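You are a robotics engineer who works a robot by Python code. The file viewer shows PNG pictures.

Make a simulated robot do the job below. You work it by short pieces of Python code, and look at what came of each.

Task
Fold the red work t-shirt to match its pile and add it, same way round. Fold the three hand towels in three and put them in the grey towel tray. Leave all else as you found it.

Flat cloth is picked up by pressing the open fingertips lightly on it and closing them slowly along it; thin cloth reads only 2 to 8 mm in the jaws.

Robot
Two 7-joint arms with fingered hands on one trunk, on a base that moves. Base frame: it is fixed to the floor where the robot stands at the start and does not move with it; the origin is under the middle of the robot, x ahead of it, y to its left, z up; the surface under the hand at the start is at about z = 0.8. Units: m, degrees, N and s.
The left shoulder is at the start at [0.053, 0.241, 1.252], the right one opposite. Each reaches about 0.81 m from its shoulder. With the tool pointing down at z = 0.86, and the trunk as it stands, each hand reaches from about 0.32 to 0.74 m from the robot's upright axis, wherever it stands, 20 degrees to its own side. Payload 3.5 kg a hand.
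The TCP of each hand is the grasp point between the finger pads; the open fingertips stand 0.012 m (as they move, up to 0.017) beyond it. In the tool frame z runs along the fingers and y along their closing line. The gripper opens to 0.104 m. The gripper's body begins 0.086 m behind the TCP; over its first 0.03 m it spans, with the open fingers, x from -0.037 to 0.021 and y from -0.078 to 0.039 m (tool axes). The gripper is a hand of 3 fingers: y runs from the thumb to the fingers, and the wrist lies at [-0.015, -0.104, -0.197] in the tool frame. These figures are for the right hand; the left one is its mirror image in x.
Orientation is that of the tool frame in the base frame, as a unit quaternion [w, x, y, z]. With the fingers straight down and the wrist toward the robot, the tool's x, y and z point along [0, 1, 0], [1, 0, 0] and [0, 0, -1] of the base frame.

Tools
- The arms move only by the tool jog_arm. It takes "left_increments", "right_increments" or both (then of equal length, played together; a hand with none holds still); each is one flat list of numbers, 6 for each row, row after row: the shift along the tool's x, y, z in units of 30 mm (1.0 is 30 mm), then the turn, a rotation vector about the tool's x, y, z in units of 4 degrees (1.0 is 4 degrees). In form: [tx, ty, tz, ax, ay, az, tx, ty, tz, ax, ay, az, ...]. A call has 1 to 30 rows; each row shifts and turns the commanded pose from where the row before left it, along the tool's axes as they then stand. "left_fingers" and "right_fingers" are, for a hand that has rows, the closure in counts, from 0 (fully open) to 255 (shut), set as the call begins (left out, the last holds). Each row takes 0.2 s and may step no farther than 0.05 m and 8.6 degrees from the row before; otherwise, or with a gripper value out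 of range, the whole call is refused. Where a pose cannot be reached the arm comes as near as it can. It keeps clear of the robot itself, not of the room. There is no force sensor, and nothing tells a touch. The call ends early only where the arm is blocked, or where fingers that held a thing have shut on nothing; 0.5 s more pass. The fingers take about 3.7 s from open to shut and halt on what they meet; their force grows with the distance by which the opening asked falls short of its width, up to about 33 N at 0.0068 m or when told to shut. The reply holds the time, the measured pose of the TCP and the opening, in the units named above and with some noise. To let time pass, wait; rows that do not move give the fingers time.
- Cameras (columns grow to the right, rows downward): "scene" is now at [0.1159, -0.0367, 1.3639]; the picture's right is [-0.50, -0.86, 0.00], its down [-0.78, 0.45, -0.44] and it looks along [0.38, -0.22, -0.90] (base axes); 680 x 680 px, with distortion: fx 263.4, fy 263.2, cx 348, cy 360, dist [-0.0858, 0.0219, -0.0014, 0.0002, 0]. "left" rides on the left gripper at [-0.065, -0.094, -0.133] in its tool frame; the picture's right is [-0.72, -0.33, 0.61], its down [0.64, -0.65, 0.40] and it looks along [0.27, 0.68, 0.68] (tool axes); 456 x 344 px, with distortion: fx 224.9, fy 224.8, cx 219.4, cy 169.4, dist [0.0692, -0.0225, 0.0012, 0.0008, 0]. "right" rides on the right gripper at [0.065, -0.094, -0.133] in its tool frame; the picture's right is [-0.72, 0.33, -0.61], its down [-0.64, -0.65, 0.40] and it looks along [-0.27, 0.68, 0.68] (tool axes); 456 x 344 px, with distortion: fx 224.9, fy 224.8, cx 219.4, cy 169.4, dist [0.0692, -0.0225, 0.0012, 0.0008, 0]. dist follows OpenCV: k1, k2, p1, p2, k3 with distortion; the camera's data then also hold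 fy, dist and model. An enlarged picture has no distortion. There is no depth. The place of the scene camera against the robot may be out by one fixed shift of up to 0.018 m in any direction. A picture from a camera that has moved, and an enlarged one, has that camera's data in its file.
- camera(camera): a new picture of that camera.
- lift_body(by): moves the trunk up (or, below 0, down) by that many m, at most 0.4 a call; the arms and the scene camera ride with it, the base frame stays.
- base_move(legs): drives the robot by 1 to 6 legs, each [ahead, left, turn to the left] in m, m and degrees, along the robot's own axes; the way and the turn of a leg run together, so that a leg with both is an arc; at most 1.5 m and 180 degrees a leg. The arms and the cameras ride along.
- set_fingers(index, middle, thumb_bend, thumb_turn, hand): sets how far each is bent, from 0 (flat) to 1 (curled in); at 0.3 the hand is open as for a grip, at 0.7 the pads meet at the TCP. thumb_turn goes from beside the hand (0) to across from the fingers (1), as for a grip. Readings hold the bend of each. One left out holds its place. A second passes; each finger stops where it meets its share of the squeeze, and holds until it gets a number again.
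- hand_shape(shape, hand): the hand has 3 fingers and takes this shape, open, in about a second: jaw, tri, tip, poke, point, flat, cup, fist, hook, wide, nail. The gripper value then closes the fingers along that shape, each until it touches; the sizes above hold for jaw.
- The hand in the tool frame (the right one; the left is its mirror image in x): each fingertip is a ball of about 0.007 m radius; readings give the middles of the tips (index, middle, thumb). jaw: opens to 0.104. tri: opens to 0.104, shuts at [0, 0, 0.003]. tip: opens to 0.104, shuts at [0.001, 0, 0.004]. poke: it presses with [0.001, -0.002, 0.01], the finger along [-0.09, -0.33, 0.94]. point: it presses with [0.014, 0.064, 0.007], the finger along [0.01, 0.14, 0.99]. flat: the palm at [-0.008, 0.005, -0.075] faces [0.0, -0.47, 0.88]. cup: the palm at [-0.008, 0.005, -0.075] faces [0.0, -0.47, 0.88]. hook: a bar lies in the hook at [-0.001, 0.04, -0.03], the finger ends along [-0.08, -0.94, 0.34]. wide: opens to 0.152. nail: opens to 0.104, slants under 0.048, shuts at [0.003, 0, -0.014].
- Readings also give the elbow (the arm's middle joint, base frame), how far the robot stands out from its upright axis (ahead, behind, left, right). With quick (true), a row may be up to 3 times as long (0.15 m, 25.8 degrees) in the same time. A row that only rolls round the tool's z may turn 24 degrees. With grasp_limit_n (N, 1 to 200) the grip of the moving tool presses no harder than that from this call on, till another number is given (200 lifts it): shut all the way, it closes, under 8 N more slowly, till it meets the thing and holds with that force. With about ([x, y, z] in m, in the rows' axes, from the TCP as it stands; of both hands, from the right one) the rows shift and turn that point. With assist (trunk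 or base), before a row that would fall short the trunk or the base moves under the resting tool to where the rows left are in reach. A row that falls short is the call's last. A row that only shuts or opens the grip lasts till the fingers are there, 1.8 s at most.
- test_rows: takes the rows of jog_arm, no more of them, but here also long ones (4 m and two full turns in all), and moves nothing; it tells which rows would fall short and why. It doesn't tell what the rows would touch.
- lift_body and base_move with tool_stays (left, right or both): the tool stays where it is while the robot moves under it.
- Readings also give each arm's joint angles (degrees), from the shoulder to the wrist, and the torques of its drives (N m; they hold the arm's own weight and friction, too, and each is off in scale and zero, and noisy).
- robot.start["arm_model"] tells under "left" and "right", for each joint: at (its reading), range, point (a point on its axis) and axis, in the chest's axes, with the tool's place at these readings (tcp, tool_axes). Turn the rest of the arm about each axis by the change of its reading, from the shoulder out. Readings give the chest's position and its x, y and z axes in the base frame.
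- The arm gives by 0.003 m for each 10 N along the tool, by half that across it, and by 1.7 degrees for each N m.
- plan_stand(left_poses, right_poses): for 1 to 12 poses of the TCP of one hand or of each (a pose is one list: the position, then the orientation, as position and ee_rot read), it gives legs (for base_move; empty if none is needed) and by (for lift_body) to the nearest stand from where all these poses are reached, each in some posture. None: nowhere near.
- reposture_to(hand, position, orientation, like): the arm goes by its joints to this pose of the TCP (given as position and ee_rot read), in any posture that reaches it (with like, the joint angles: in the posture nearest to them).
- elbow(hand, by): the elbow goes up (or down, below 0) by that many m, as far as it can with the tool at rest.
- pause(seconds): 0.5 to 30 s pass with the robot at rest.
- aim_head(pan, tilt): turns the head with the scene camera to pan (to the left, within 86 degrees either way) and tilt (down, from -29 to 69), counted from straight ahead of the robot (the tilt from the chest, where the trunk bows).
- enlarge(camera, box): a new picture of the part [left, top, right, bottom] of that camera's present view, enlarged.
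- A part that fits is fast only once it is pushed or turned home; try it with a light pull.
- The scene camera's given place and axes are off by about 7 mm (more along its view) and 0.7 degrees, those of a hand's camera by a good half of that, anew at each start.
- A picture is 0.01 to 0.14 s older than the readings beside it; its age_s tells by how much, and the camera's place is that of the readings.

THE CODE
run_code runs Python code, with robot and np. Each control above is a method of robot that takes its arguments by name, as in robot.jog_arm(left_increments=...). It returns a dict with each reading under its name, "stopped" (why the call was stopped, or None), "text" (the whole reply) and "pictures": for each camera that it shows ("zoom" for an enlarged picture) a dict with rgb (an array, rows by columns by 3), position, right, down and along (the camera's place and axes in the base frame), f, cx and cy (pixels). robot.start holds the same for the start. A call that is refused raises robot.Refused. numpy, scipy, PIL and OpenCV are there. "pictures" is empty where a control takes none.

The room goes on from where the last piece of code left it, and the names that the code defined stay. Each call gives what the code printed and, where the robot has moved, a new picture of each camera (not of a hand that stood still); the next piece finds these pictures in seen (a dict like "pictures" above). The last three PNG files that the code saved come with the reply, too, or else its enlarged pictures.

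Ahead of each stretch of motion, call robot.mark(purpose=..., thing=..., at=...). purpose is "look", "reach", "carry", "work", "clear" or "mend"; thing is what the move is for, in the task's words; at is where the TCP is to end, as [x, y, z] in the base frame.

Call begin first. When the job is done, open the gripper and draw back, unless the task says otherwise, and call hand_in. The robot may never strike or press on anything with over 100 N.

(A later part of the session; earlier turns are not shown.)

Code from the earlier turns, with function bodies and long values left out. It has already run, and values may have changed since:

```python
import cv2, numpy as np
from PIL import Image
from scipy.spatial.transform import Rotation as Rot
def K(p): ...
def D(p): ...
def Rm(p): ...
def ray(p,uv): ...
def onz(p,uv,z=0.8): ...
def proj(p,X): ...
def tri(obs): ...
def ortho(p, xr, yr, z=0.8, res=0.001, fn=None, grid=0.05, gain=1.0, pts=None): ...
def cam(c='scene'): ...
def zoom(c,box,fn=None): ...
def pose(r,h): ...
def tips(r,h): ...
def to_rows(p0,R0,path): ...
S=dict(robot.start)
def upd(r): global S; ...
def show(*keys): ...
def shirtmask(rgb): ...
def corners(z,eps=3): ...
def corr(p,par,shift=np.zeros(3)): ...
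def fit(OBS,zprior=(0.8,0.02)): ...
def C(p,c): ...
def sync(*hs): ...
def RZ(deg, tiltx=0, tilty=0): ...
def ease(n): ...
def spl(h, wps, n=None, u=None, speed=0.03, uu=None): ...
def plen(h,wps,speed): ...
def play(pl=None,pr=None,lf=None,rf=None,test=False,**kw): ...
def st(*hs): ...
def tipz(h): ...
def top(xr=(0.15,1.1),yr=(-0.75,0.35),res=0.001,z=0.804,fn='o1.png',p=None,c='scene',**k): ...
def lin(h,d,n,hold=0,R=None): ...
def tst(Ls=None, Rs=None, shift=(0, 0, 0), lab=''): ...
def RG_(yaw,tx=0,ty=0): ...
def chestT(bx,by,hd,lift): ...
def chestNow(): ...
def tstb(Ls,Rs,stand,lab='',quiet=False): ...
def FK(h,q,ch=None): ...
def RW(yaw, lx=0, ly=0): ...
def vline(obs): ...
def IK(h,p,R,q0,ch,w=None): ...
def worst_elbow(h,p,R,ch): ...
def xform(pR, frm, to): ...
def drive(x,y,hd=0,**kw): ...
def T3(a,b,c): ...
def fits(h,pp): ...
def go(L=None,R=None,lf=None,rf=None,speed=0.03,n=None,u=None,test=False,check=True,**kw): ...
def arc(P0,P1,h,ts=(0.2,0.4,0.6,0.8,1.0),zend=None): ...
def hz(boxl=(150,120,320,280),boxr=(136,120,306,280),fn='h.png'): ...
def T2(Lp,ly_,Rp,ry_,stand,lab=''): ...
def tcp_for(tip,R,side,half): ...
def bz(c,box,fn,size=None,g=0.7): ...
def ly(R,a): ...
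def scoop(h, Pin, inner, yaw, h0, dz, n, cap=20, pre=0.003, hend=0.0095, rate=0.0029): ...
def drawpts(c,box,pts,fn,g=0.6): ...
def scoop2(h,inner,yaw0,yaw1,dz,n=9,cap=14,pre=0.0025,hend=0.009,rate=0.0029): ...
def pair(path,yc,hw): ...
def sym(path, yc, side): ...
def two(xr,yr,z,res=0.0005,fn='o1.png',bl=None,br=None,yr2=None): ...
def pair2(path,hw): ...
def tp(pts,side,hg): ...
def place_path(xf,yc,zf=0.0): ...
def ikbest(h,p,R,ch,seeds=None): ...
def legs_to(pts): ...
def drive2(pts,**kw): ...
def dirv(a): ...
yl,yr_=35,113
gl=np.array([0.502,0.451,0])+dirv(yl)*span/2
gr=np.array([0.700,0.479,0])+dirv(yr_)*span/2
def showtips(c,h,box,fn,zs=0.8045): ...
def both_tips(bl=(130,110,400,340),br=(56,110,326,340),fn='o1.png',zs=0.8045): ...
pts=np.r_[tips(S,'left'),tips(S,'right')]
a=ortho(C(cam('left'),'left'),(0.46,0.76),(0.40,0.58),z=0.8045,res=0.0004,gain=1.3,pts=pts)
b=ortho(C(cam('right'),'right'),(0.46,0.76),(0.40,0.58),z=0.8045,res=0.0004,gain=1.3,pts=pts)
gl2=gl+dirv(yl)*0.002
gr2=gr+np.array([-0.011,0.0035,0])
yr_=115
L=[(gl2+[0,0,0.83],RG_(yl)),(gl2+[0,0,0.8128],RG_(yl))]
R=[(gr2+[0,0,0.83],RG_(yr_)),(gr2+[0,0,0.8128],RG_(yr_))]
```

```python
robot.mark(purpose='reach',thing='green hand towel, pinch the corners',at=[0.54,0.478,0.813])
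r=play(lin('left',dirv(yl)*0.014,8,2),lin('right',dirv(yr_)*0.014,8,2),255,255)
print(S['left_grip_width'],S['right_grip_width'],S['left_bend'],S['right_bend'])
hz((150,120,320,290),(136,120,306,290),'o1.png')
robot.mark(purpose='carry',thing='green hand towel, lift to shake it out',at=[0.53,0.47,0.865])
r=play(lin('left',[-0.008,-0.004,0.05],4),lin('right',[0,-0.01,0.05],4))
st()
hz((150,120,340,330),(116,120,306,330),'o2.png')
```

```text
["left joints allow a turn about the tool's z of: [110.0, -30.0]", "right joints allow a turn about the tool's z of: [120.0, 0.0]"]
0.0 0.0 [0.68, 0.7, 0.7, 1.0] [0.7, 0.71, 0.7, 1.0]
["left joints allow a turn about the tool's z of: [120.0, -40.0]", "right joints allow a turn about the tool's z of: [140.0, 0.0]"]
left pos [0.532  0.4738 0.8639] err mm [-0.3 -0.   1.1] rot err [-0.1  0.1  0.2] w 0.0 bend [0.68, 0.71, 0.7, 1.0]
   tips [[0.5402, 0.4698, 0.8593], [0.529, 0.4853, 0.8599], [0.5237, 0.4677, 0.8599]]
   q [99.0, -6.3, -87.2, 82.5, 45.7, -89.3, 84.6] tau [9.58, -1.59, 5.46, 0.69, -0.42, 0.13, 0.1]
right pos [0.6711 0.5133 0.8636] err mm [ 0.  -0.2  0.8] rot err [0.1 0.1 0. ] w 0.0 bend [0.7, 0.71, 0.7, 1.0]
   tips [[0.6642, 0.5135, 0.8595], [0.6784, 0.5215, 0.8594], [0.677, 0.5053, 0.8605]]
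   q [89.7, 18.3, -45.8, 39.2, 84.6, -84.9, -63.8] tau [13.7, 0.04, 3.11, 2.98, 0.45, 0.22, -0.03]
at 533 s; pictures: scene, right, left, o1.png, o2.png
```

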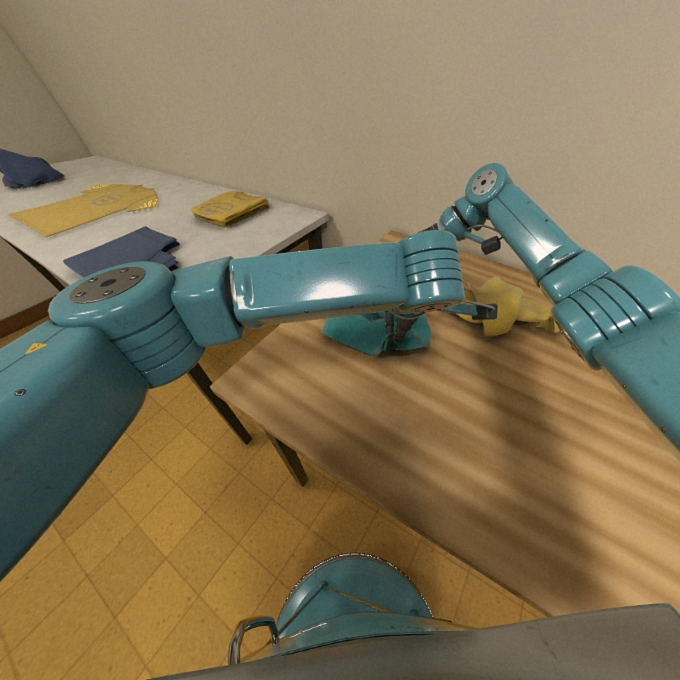

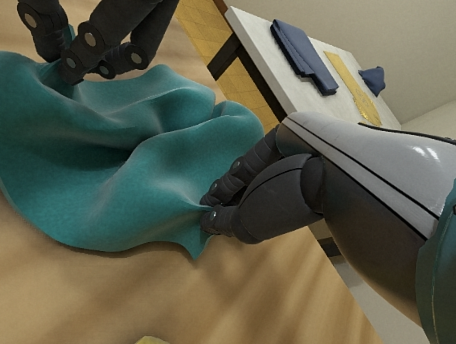

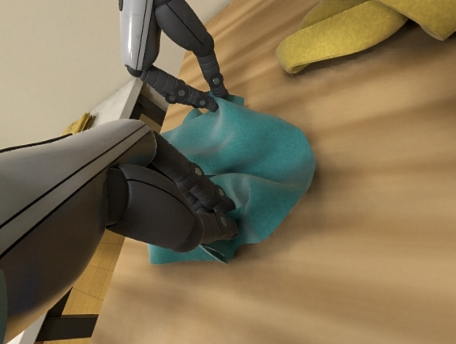

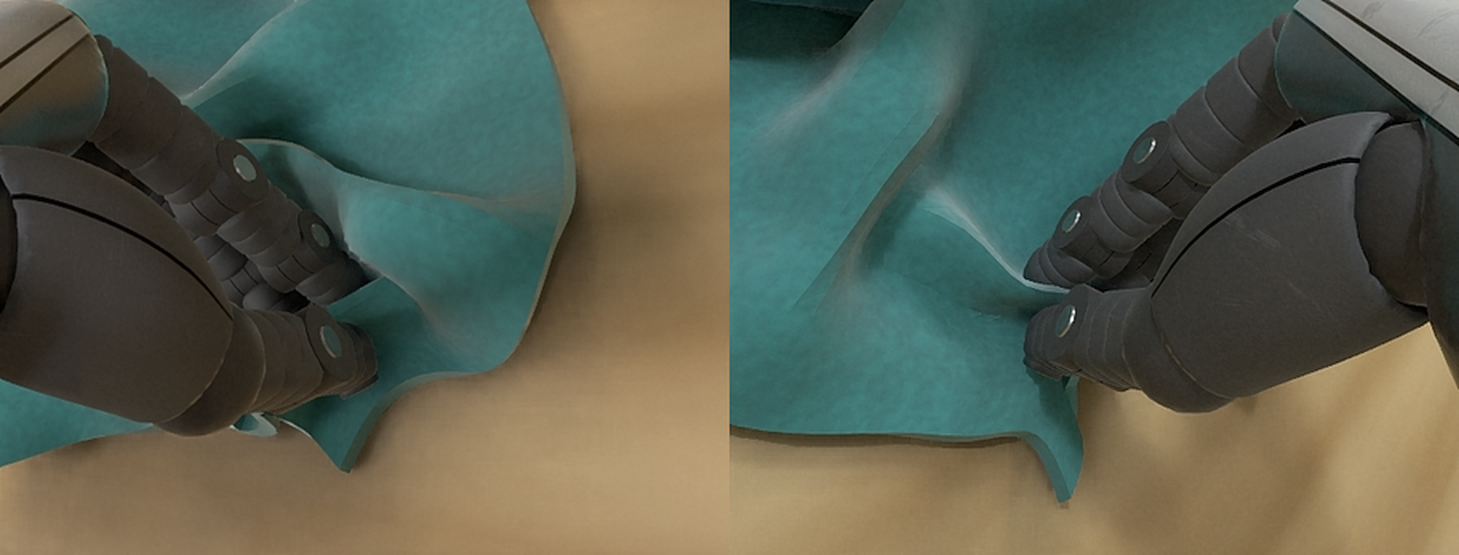

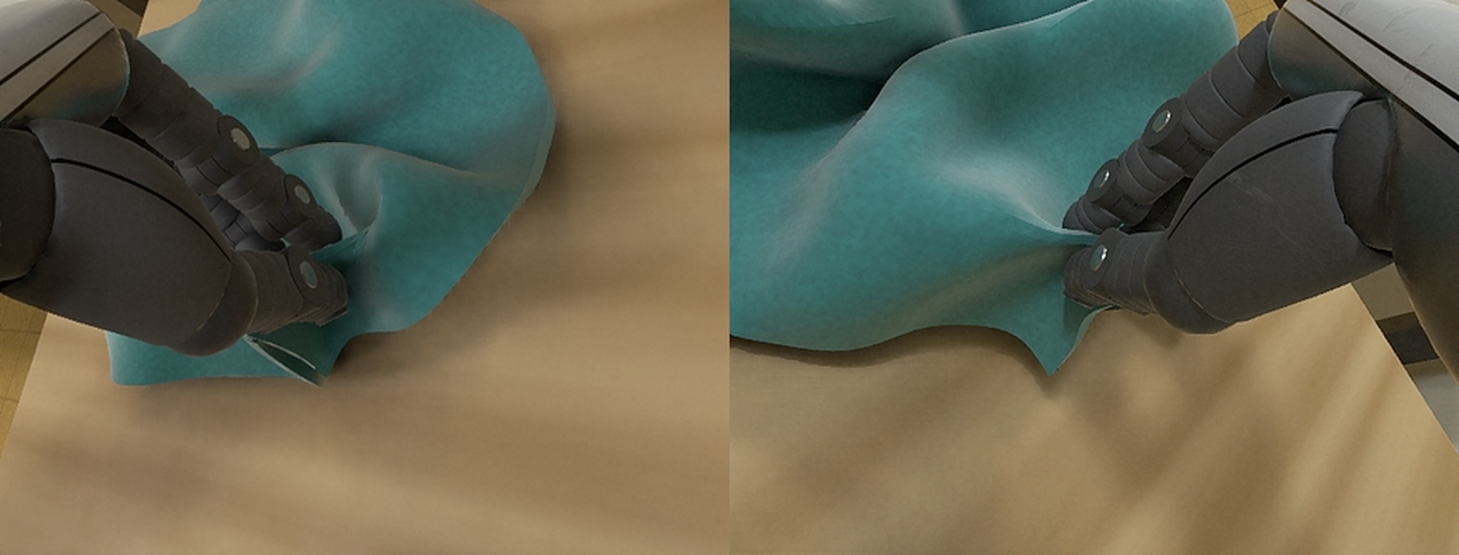

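```python
def Wd(pR,stand=None):
    return xform((np.array(pR[0],float),pR[1]),(0,0,0),stand or S['robot x, y, heading'])
hw=0.117
L=[((0.485,0.515,0.95),RG_(32)),Wd(((0.47,hw,1.10),RW(-20,0,-15)))]
R=[((0.655,0.495,0.95),RG_(92)),Wd(((0.47,-hw,1.10),RW(15,0,-15)))]
u=[0,0.33,1]
pl=spl('left',L,16,u); pr=spl('right',R,16,u)
print([round(np.linalg.norm(a[0]-b[0]),3) for a,b in zip(pl,pr)])
print(go(L=L,R=R,n=16,u=u,test=True))
```

```text
[np.float64(0.146), np.float64(0.149), np.float64(0.153), np.float64(0.157), np.float64(0.163), np.float64(0.172), np.float64(0.18), np.float64(0.188), np.float64(0.194), np.float64(0.2), np.float64(0.206), np.float64(0.212), np.float64(0.218), np.float64(0.224), np.float64(0.23), np.float64(0.234)]
TEST: every row is in reach
True
at 533 s; pictures: scene
```

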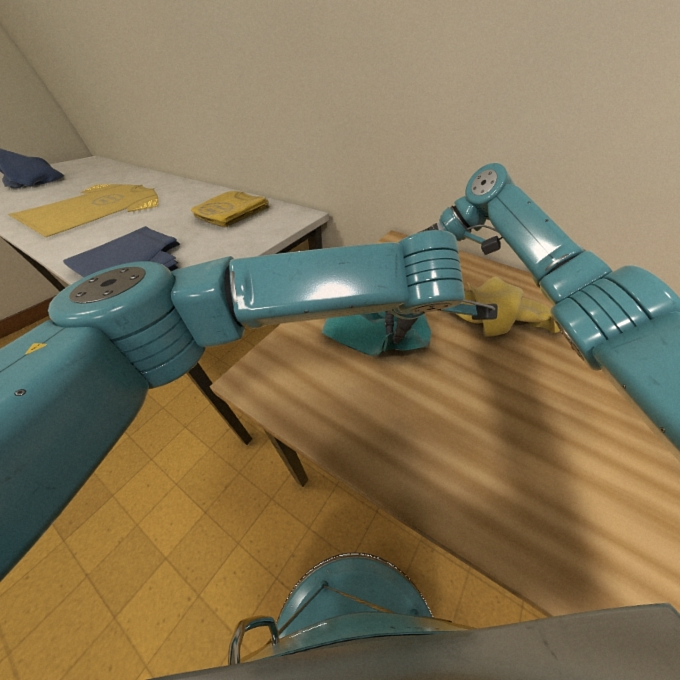

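```python
robot.mark(purpose='carry',thing='green hand towel, lift so that it hangs open',at=[0.40,0.52,1.275])
r=go(L=L,R=R,n=16,u=u,check=False)
if not r['stopped']:
    r=upd(robot.lift_body(by=0.175)); sync(); print(r['text'][:300])
st(); print(S['chest position'])
bz('scene',None,'o1.png')
a=cam('left')['rgb']; b=cam('right')['rgb']
Image.fromarray(np.clip((np.hstack([a,b])/255.)**0.7*255,0,255).astype(np.uint8)).resize((1824,688),Image.LANCZOS).save('o2.png')
```

```text
["left joints allow a turn about the tool's z of: [210.0, -140.0]", "right joints allow a turn about the tool's z of: [140.0, -220.0]"]
time_s: 539.9
left_position: [0.3253, 0.6126, 1.2748]
left_ee_rot: [0.044, 0.58, 0.802, 0.136]
left_grip_width: 0.0
left_shape: jaw
left_bend: [0.67, 0.7, 0.7, 1.0]
left_fingertips: [[-0.0073, 0.0047, 0.0052], [0.0106, 0.0041, 0.0049], [-0.0003, -0.0104, 0.0037]]
left_joint angles: [96.2, 35.0, -50.
left pos [0.3253 0.6126 1.2748] err mm [0. 0. 0.] rot err [0. 0. 0.] w 0.0 bend [0.67, 0.7, 0.7, 1.0]
   tips [[0.3332, 0.608, 1.2704], [0.3268, 0.6246, 1.2721], [0.3167, 0.6099, 1.2684]]
   q [96.2, 35.0, -50.3, 120.6, 61.5, -101.1, 50.0] tau [8.74, -1.55, 4.88, -0.69, -0.38, 0.32, 0.11]
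right pos [0.4702 0.4292 1.2747] err mm [0. 0. 0.] rot err [0. 0. 0.] w 0.0 bend [0.7, 0.71, 0.7, 1.0]
   tips [[0.4674, 0.4357, 1.2707], [0.4815, 0.4271, 1.2724], [0.4686, 0.4207, 1.2695]]
   q [93.7, 31.6, -47.3, 120.7, 57.1, -106.8, 52.7] tau [9.58, -0.4, 5.67, -0.2, -0.45, 0.31, 0.03]
[0.0523, 0.2502, 1.2539]
at 541 s; pictures: scene, right, left, o1.png, o2.png
```

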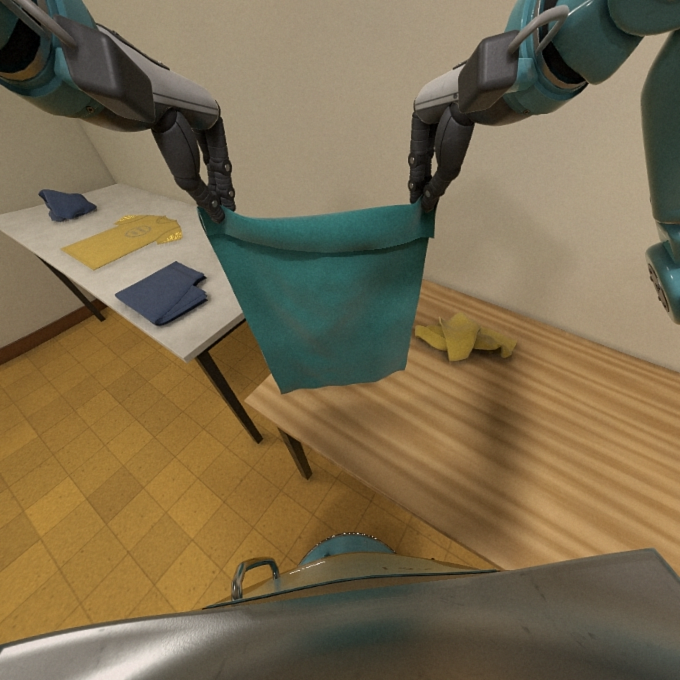

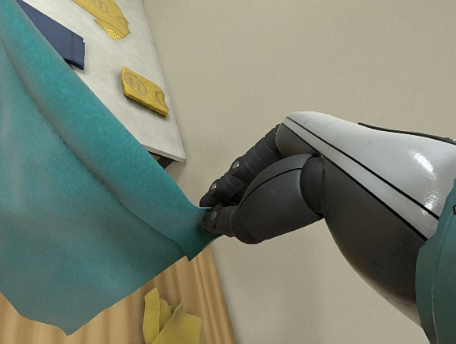

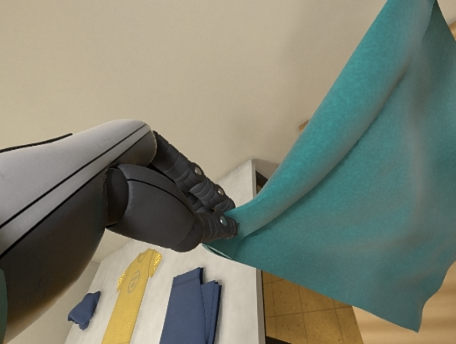

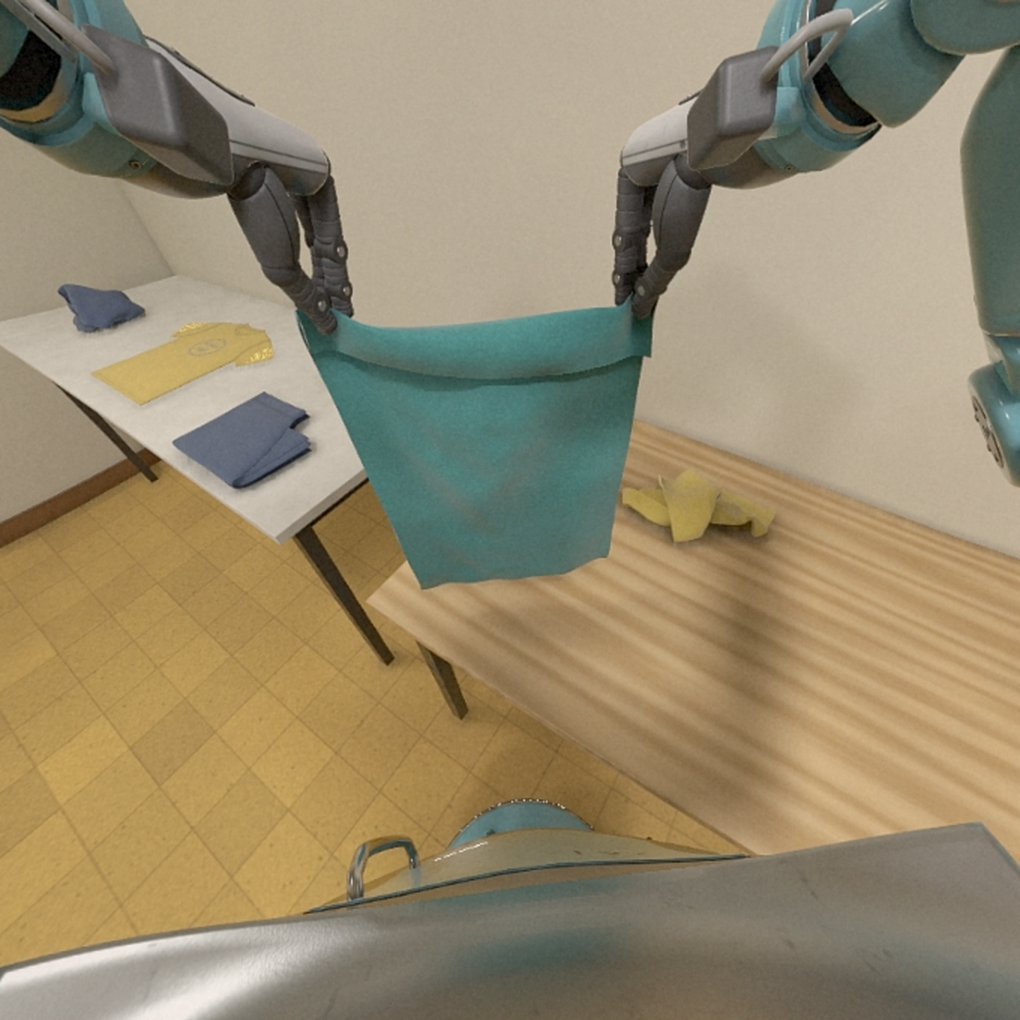

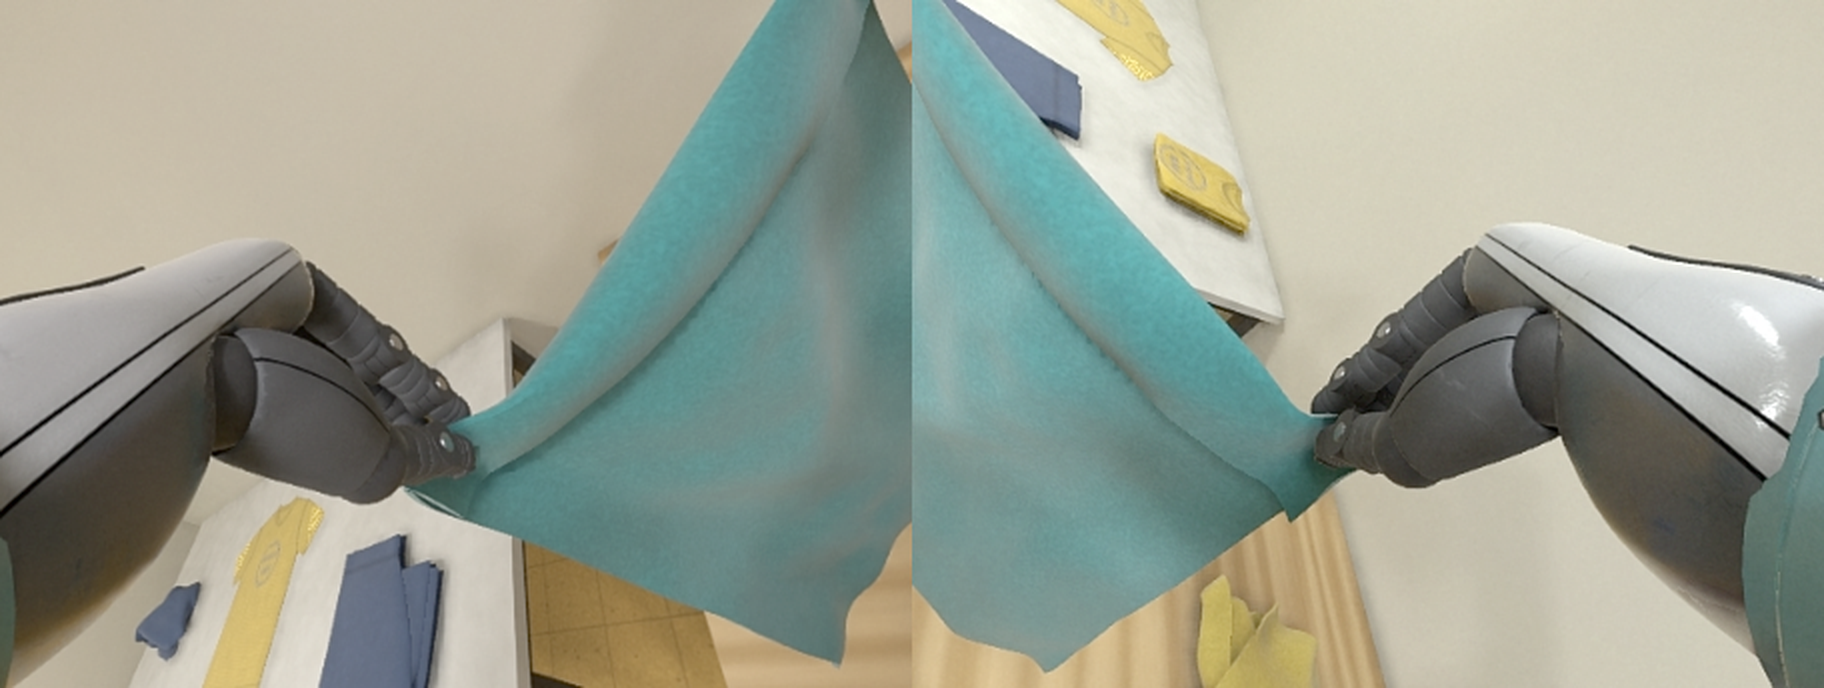

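```python
ps=C(cam('scene'),'scene'); pl_=C(cam('left'),'left'); pr_=C(cam('right'),'right')
try:
    A=tri(ps,(281,393),pl_,(418.5,332)); B=tri(ps,(406,369),pr_,(67,335))
    print(A,B)
except Exception as e: print(e)
```

```text
tri() takes 1 positional argument but 4 were given
at 542 s; pictures: none, as the robot has not moved
```

```python
A=tri([(ps,(281,393)),(pl_,(418.5,332))]); B=tri([(ps,(406,369)),(pr_,(67,335))]); print(A,B, np.linalg.norm(A[0]-B[0]))
print(S['robot x, y, heading'])
def toR(p):
    bx,by,bh=S['robot x, y, heading']; return Rot.from_euler('z',-bh,degrees=True).apply(np.array(p)-[bx,by,0])
print(toR(A[0]),toR(B[0]),toR(S['left_position']),toR(S['right_position']))
```

```text
(array([0.3224, 0.6159, 0.8786]), [np.float64(0.00046846972251072454), np.float64(0.00046846972251070936)]) (array([0.5176, 0.407 , 0.9025]), [np.float64(0.004091485818916771), np.float64(0.004091485818916775)]) 0.28692315556379816
[0.0278, 0.2311, 38.1]
[0.4693 0.1211 0.8786] [ 0.494  -0.1638  0.9025] [0.4695 0.1166 1.2748] [ 0.4704 -0.1171  1.2747]
at 542 s; pictures: none, as the robot has not moved
```

```python
bz('scene',(260,290,430,420),'o1.png',size=(1190,910))
hz((340,200,456,344),(0,220,116,344+0),'o2.png') if False else None
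a=zoom('left',(330,200,456,344))['rgb']; b=zoom('right',(0,200,126,344))['rgb']
Image.fromarray(np.hstack([a,b])).resize((1260,720),Image.LANCZOS).save('o2.png')
```

```text
at 542 s; pictures: o1.png, o2.png
```

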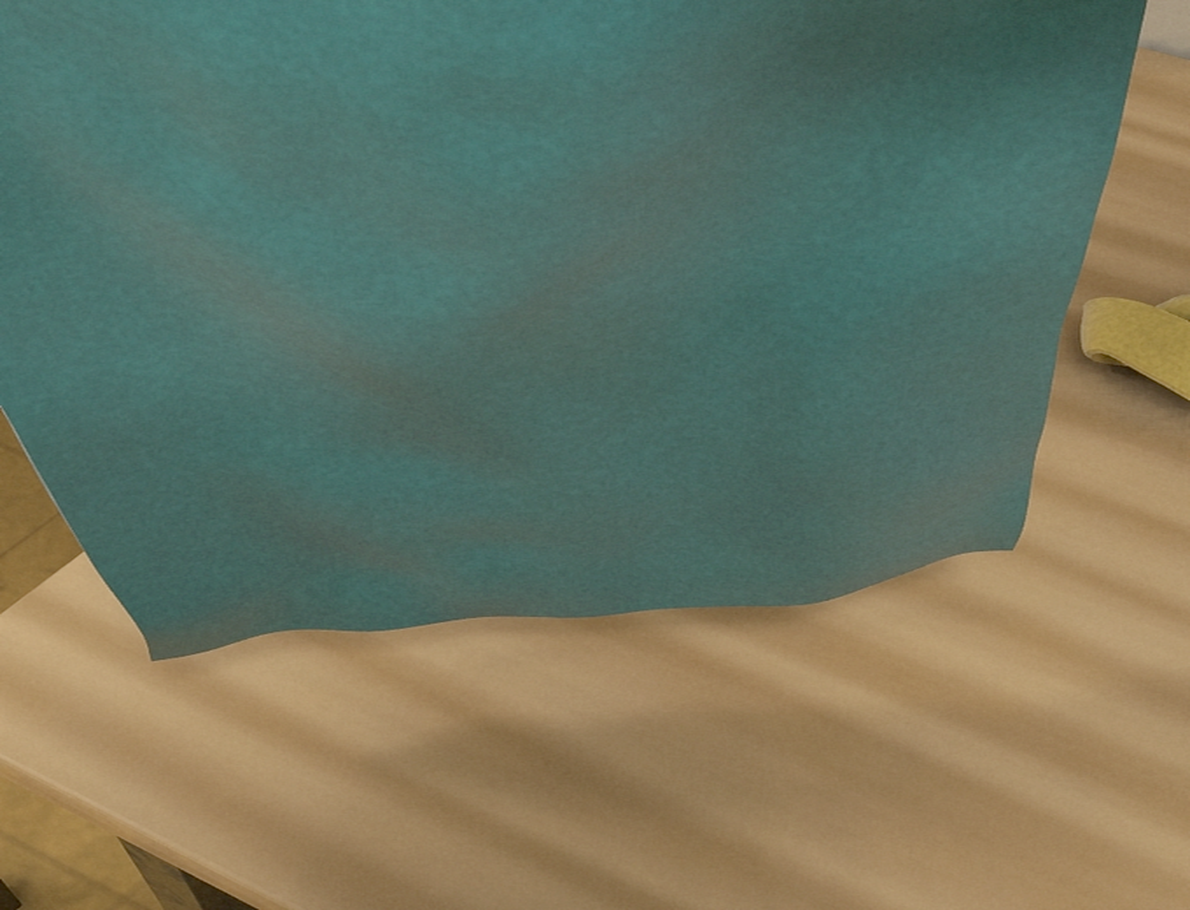

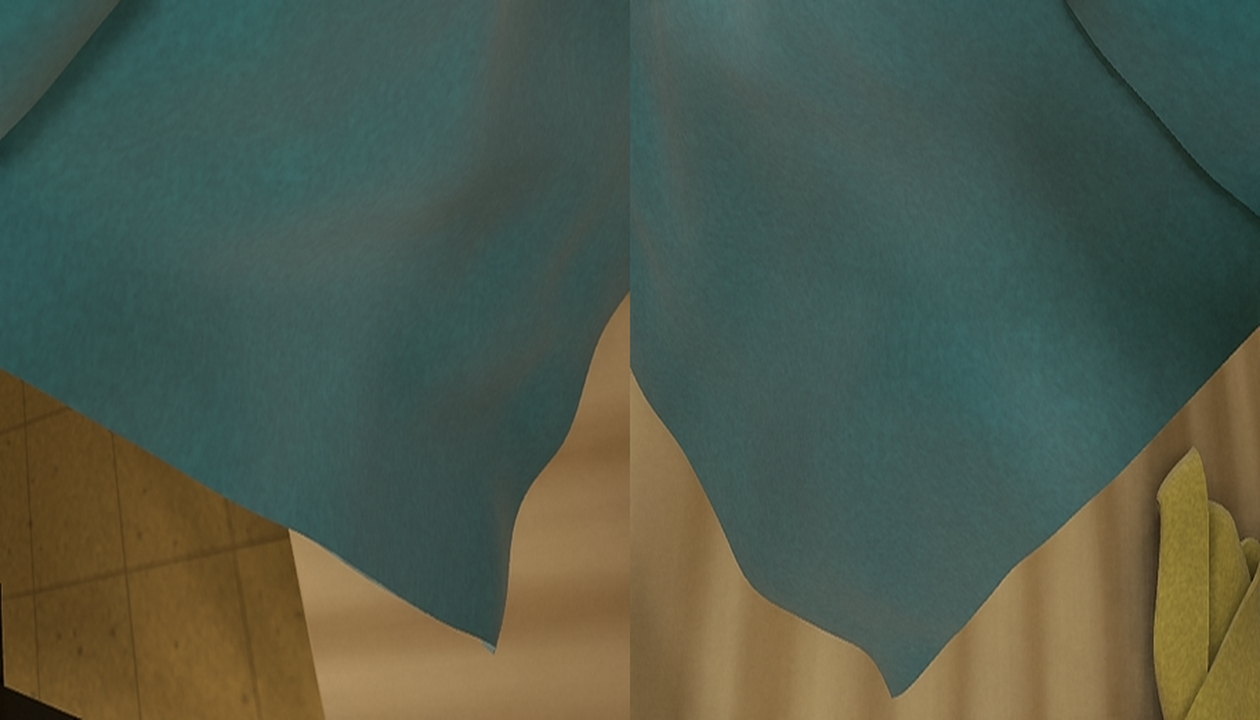

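```python
robot.mark(purpose='carry',thing='green hand towel to the free part of the table',at=[0.46,0.07,1.275])
r=drive2([(-0.012,0.07,0)])
st()
YC=round(float((S['left_position'][1]+S['right_position'][1])/2),3); print(YC)
def pair3(path,hw,dR=(0,0,0),yc=None):
    yc=YC if yc is None else yc
    L=[(np.array((x,yc+hw,z)),RW(-yw,0,ln)) for x,z,yw,ln in path]; R=[(np.array((x,yc-hw,z))+dR,RW(yw,0,ln)) for x,z,yw,ln in path]; return L,R
L,R=pair3([(0.365,1.245,20,-6),(0.36,1.205,20,-5),(0.40,1.175,18,-3),(0.47,1.11,16,0)],0.121,dR=(0,0,-0.012))
print(go(L=L,R=R,test=True))
```

```text
stand [-0.0159, 0.0689, -0.1]
left pos [0.4555 0.1825 1.2763] err mm [0. 0. 0.] rot err [0. 0. 0.] w 0.0 bend [0.67, 0.71, 0.7, 1.0]
   tips [[0.4588, 0.174, 1.2719], [0.4639, 0.1912, 1.2747], [0.4473, 0.1856, 1.2692]]
   q [96.4, 34.9, -50.3, 120.4, 61.5, -101.1, 50.0] tau [8.08, 0.06, 4.72, -0.37, -0.57, 0.31, 0.07]
right pos [ 0.4554 -0.0512  1.2755] err mm [0. 0. 0.] rot err [0. 0. 0.] w 0.0 bend [0.7, 0.71, 0.7, 1.0]
   tips [[0.4568, -0.0447, 1.2719], [0.463, -0.0598, 1.2732], [0.4489, -0.0568, 1.2703]]
   q [93.7, 31.7, -47.3, 120.8, 57.1, -106.7, 52.7] tau [9.32, -0.36, 5.0, -0.17, -0.52, 0.26, 0.01]
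0.066
TEST: every row is in reach
True
at 544 s; pictures: scene, right, left
```

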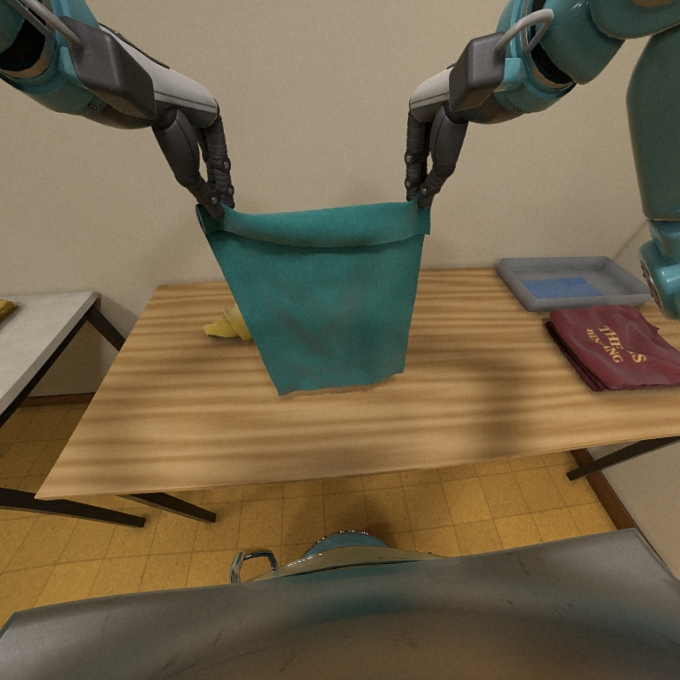

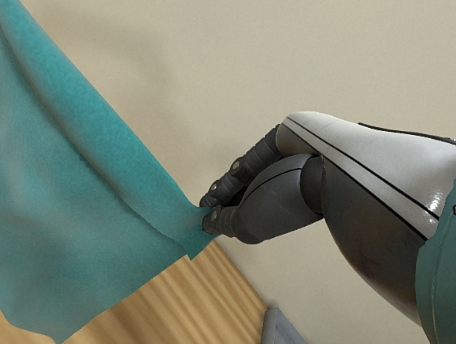

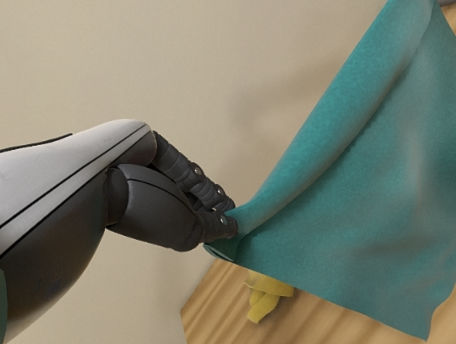

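```python
L,R=pair3([(0.355,1.25,20,-6),(0.345,1.215,20,-5),(0.39,1.18,18,-3),(0.47,1.11,16,0)],0.121,dR=(0,0,-0.012))
robot.mark(purpose='work',thing='green hand towel, lay it out flat',at=[0.47,YC,1.11])
r=go(L=L,R=R,speed=0.02)
z=zoom('scene',(230,260,470,500)); top((0.25,0.6),(-0.15,0.3),0.0005,0.8045,'o1.png',z,'scene')
```

```text
TEST: every row is in reach
["left joints allow a turn about the tool's z of: [200.0, -150.0]", "right joints allow a turn about the tool's z of: [150.0, -200.0]"]
at 548 s; pictures: scene, right, left, o1.png
```

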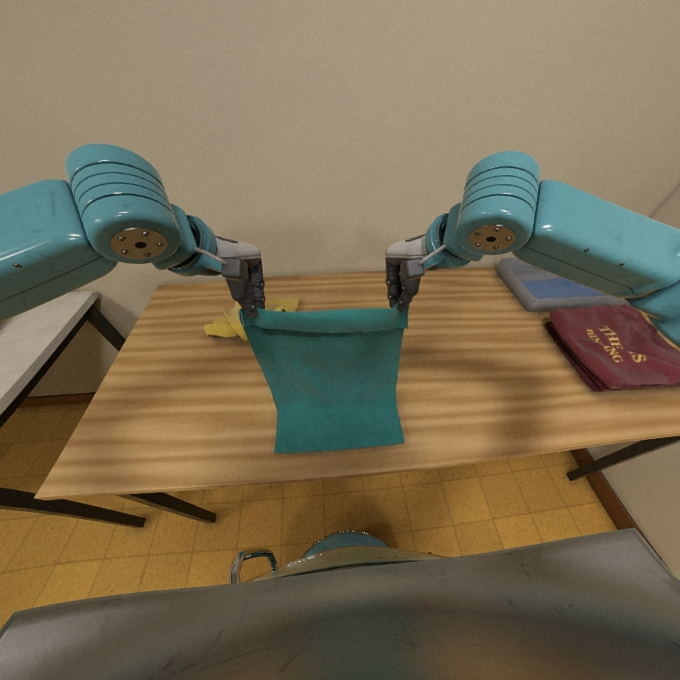

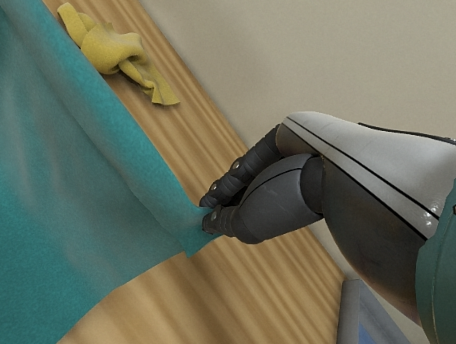

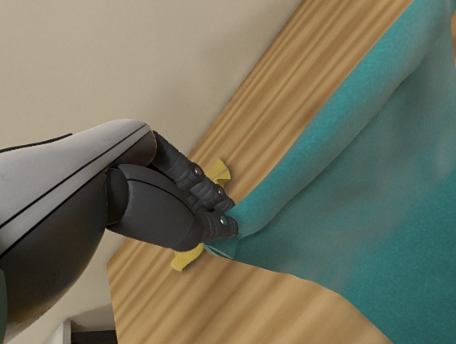

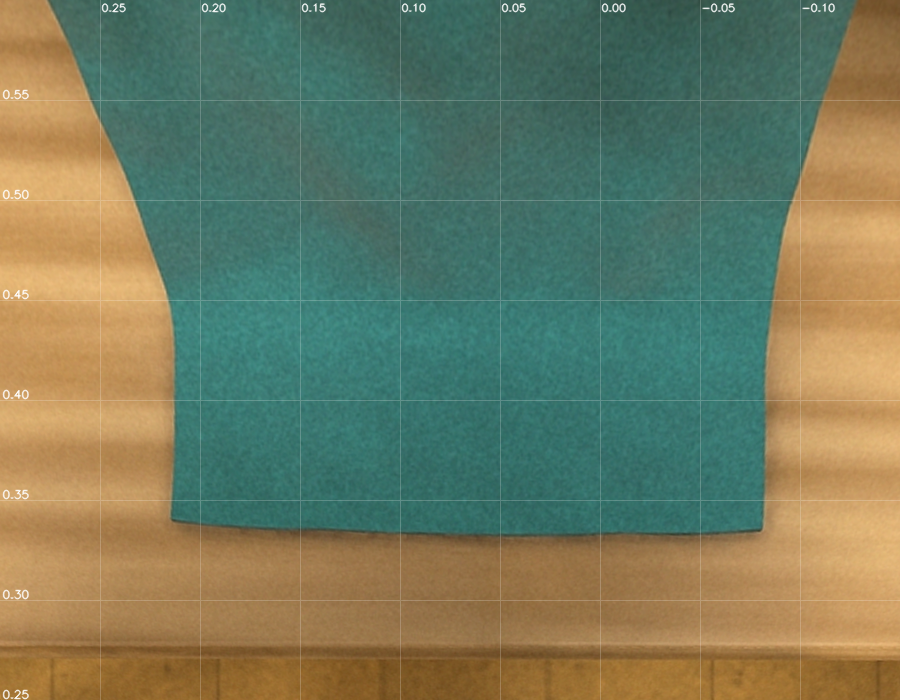

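```python
L,R=pair3([(0.55,1.03,14,-3),(0.64,0.94,12,-8)],0.122,dR=(0,0,-0.010))
robot.mark(purpose='work',thing='green hand towel, lay it out flat',at=[0.64,YC,0.94])
r=go(L=L,R=R,speed=0.022)
z=zoom('scene',(230,280,470,480)); top((0.28,0.75),(-0.15,0.3),0.0005,0.8045,'o1.png',z,'scene')
bz('scene',(260,425,310,465),'o2.png',size=(1000,800))
```

```text
TEST: every row is in reach
["left joints allow a turn about the tool's z of: [30.0, -80.0]", "right joints allow a turn about the tool's z of: [80.0, -30.0]"]
at 551 s; pictures: scene, right, left, o1.png, o2.png
```

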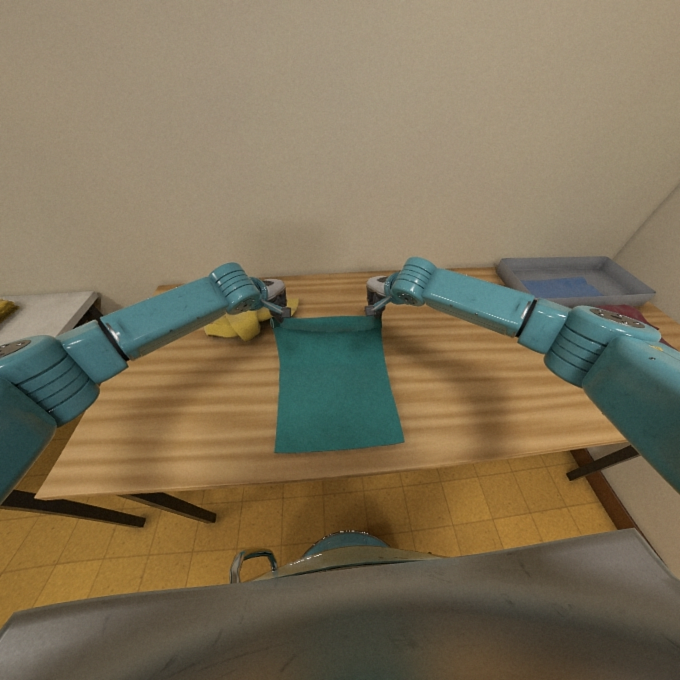

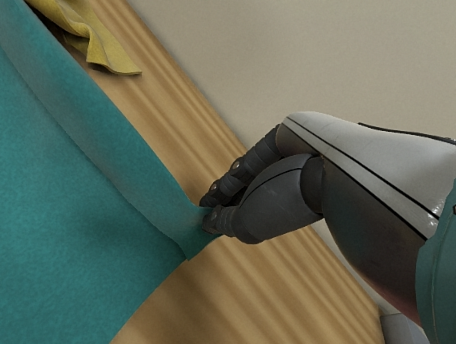

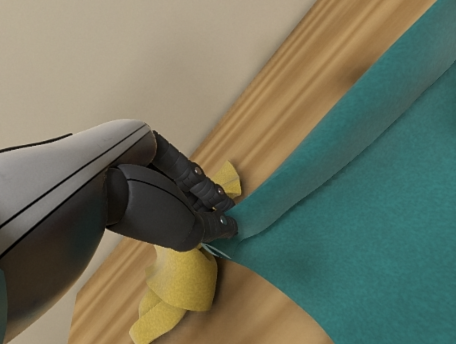

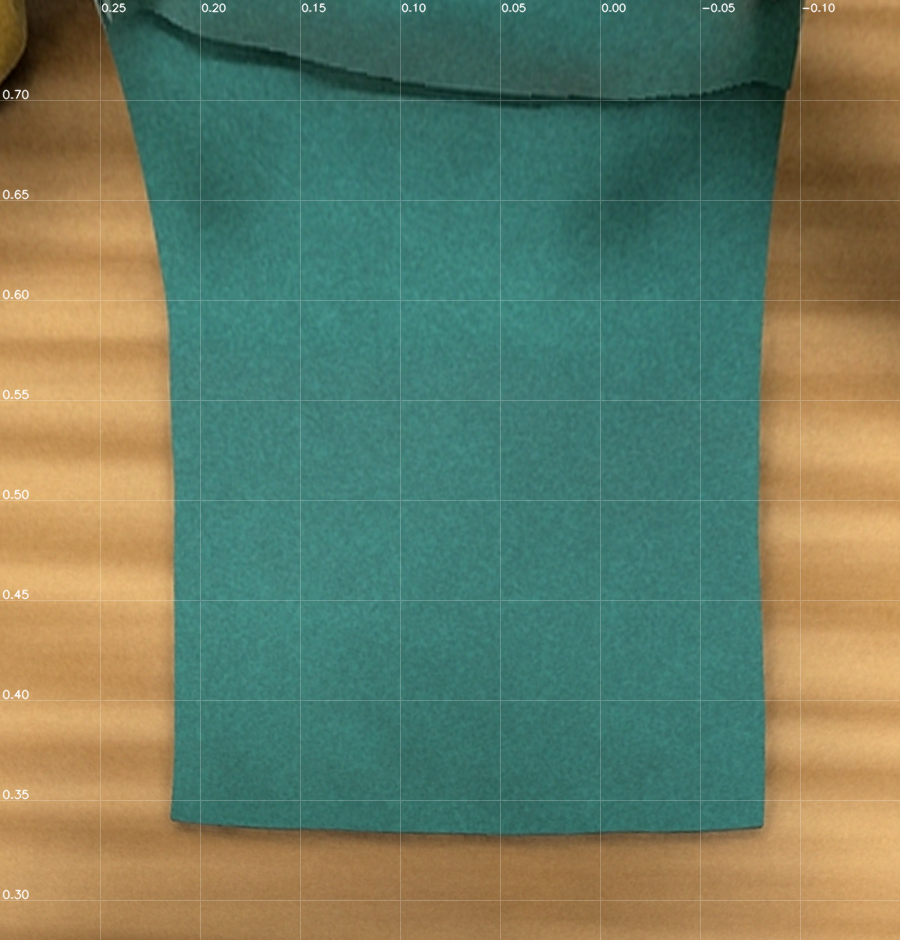

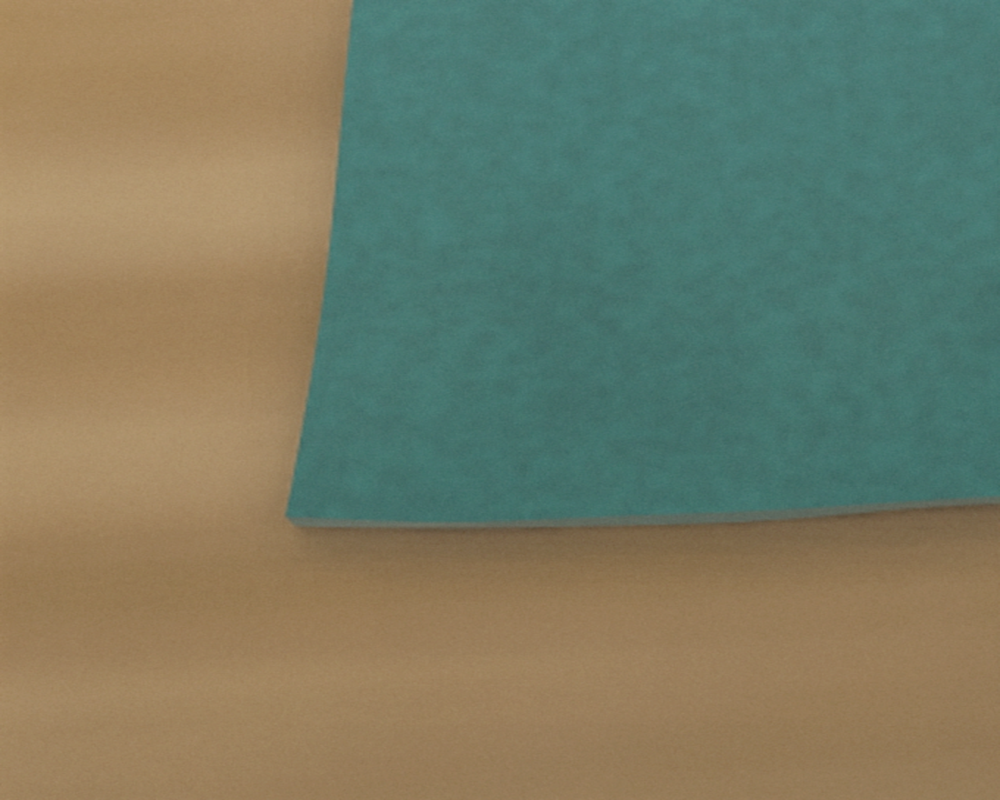

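```python
L,R=pair3([(0.625,0.922,12,0),(0.597,0.897,12,12),(0.574,0.866,12,22)],0.122,dR=(0.004,0,-0.005))
robot.mark(purpose='work',thing='green hand towel, first fold',at=[0.557,YC,0.83])
r=go(L=L,R=R,speed=0.02)
z=zoom('scene',(250,290,430,470)); top((0.28,0.75),(-0.15,0.3),0.0005,0.8045,'o1.png',z,'scene')
bz('scene',(265,310,405,400),'o2.png',size=(1400,900))
```

```text
TEST: every row is in reach
["left joints allow a turn about the tool's z of: [30.0, -50.0]", "right joints allow a turn about the tool's z of: [50.0, -30.0]"]
at 554 s; pictures: scene, right, left, o1.png, o2.png
```

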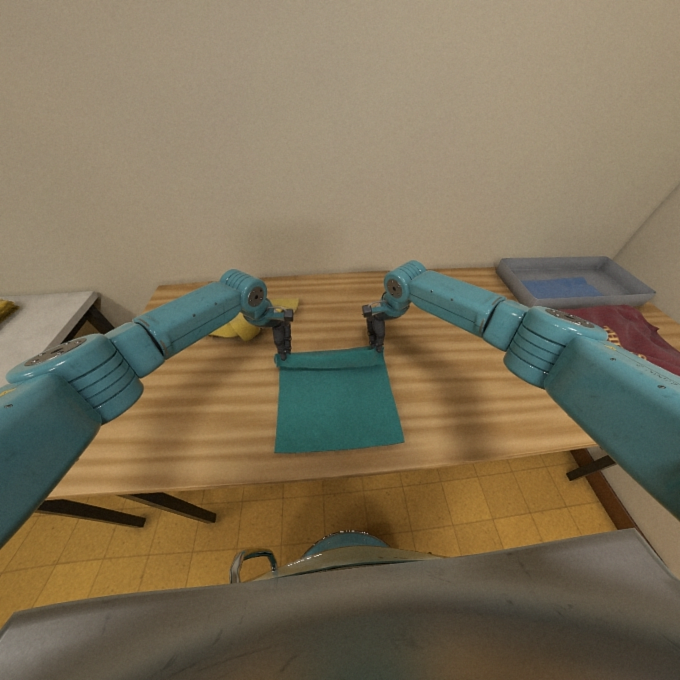

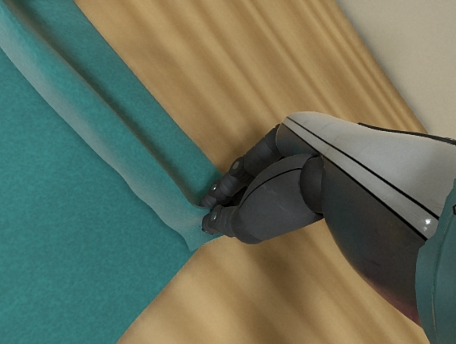

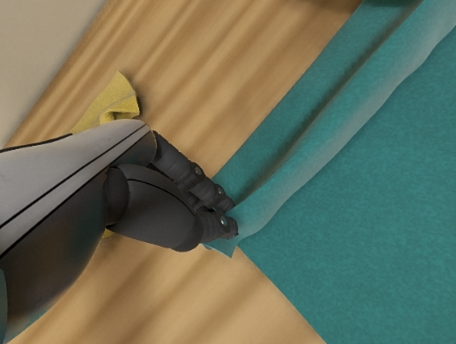

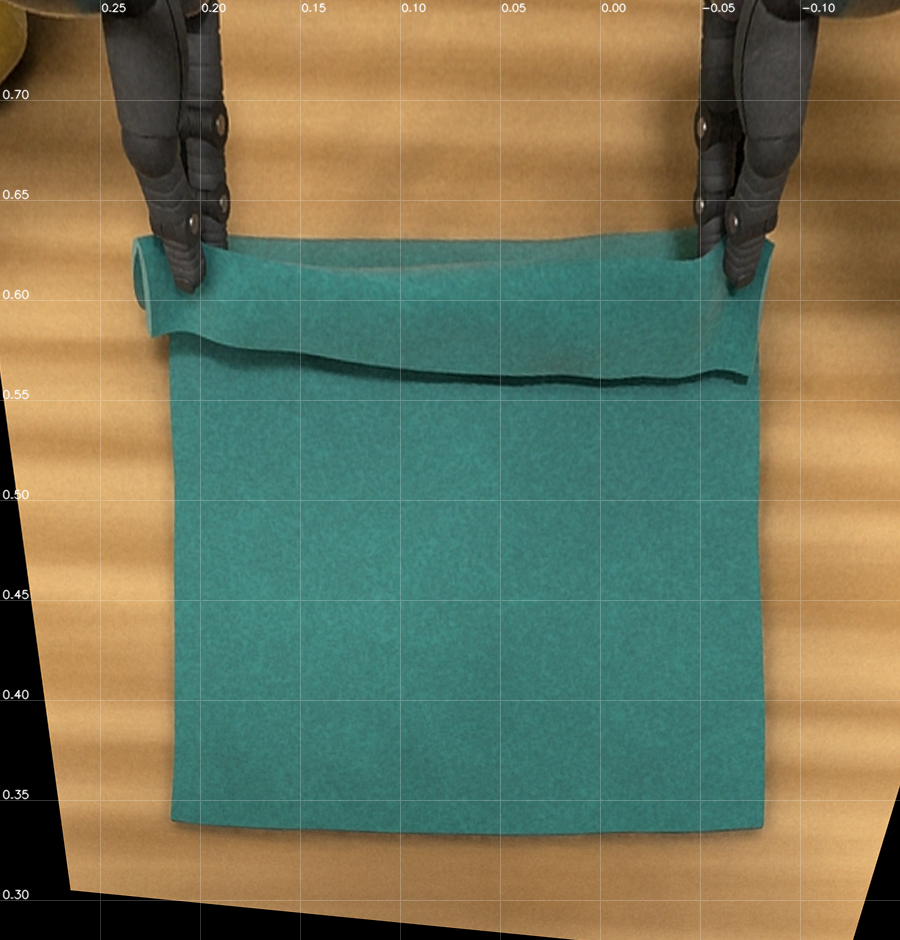

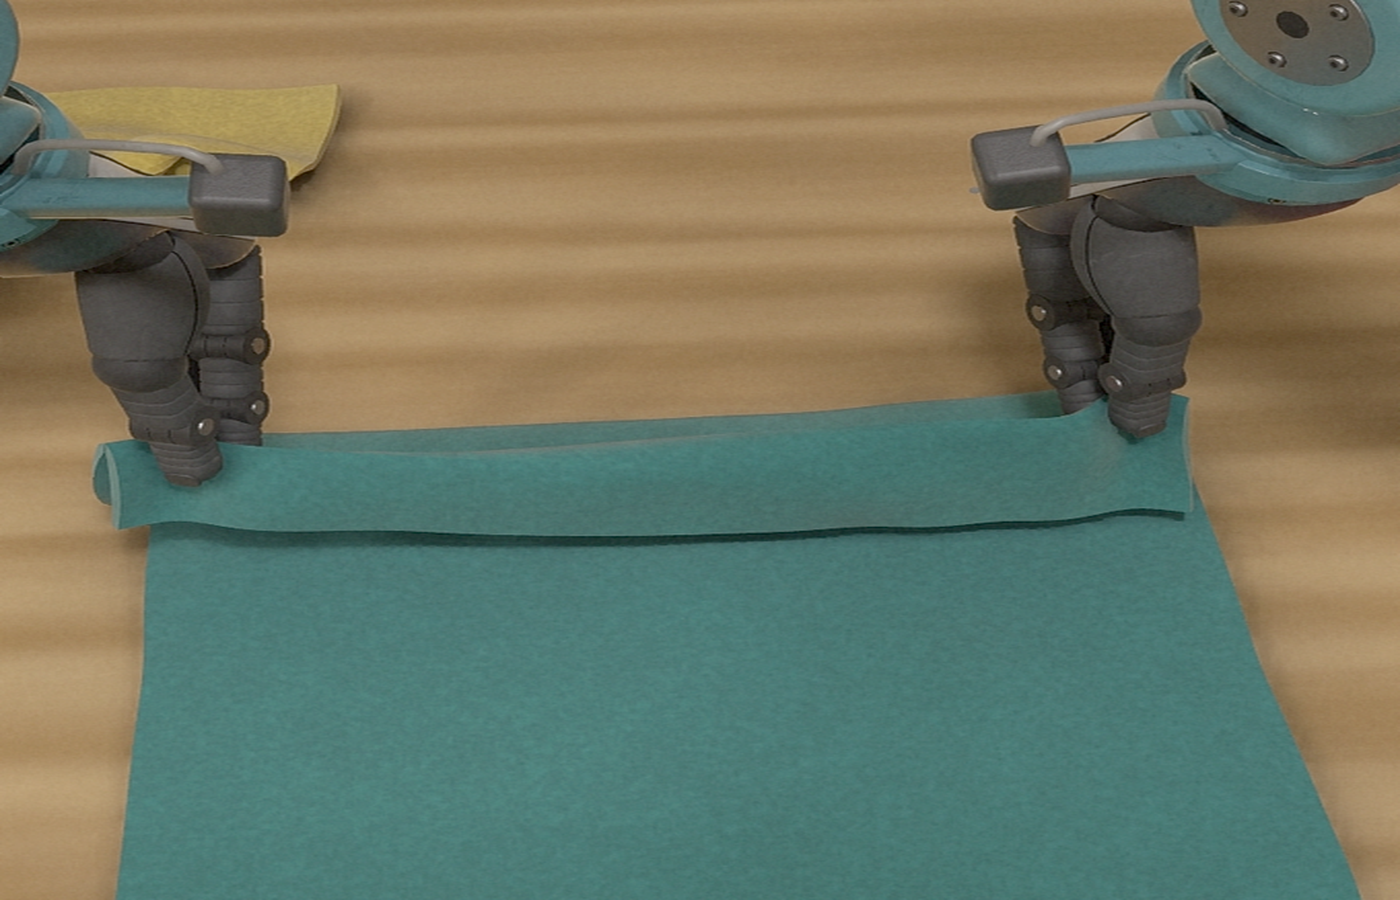

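```python
L,R=pair3([(0.556,0.860,12,24),(0.553,0.845,12,22),(0.558,0.828,12,14)],0.121,dR=(0.004,0,0.0))
r=go(L=L,R=R,n=7)
z=zoom('scene',(250,290,430,470)); top((0.28,0.75),(-0.15,0.3),0.0005,0.8095,'o1.png',z,'scene')
bz('scene',(265,320,405,410),'o2.png',size=(1400,900))
```

```text
TEST: every row is in reach
["left joints allow a turn about the tool's z of: [50.0, -70.0]", "right joints allow a turn about the tool's z of: [70.0, -50.0]"]
at 556 s; pictures: scene, right, left, o1.png, o2.png
```

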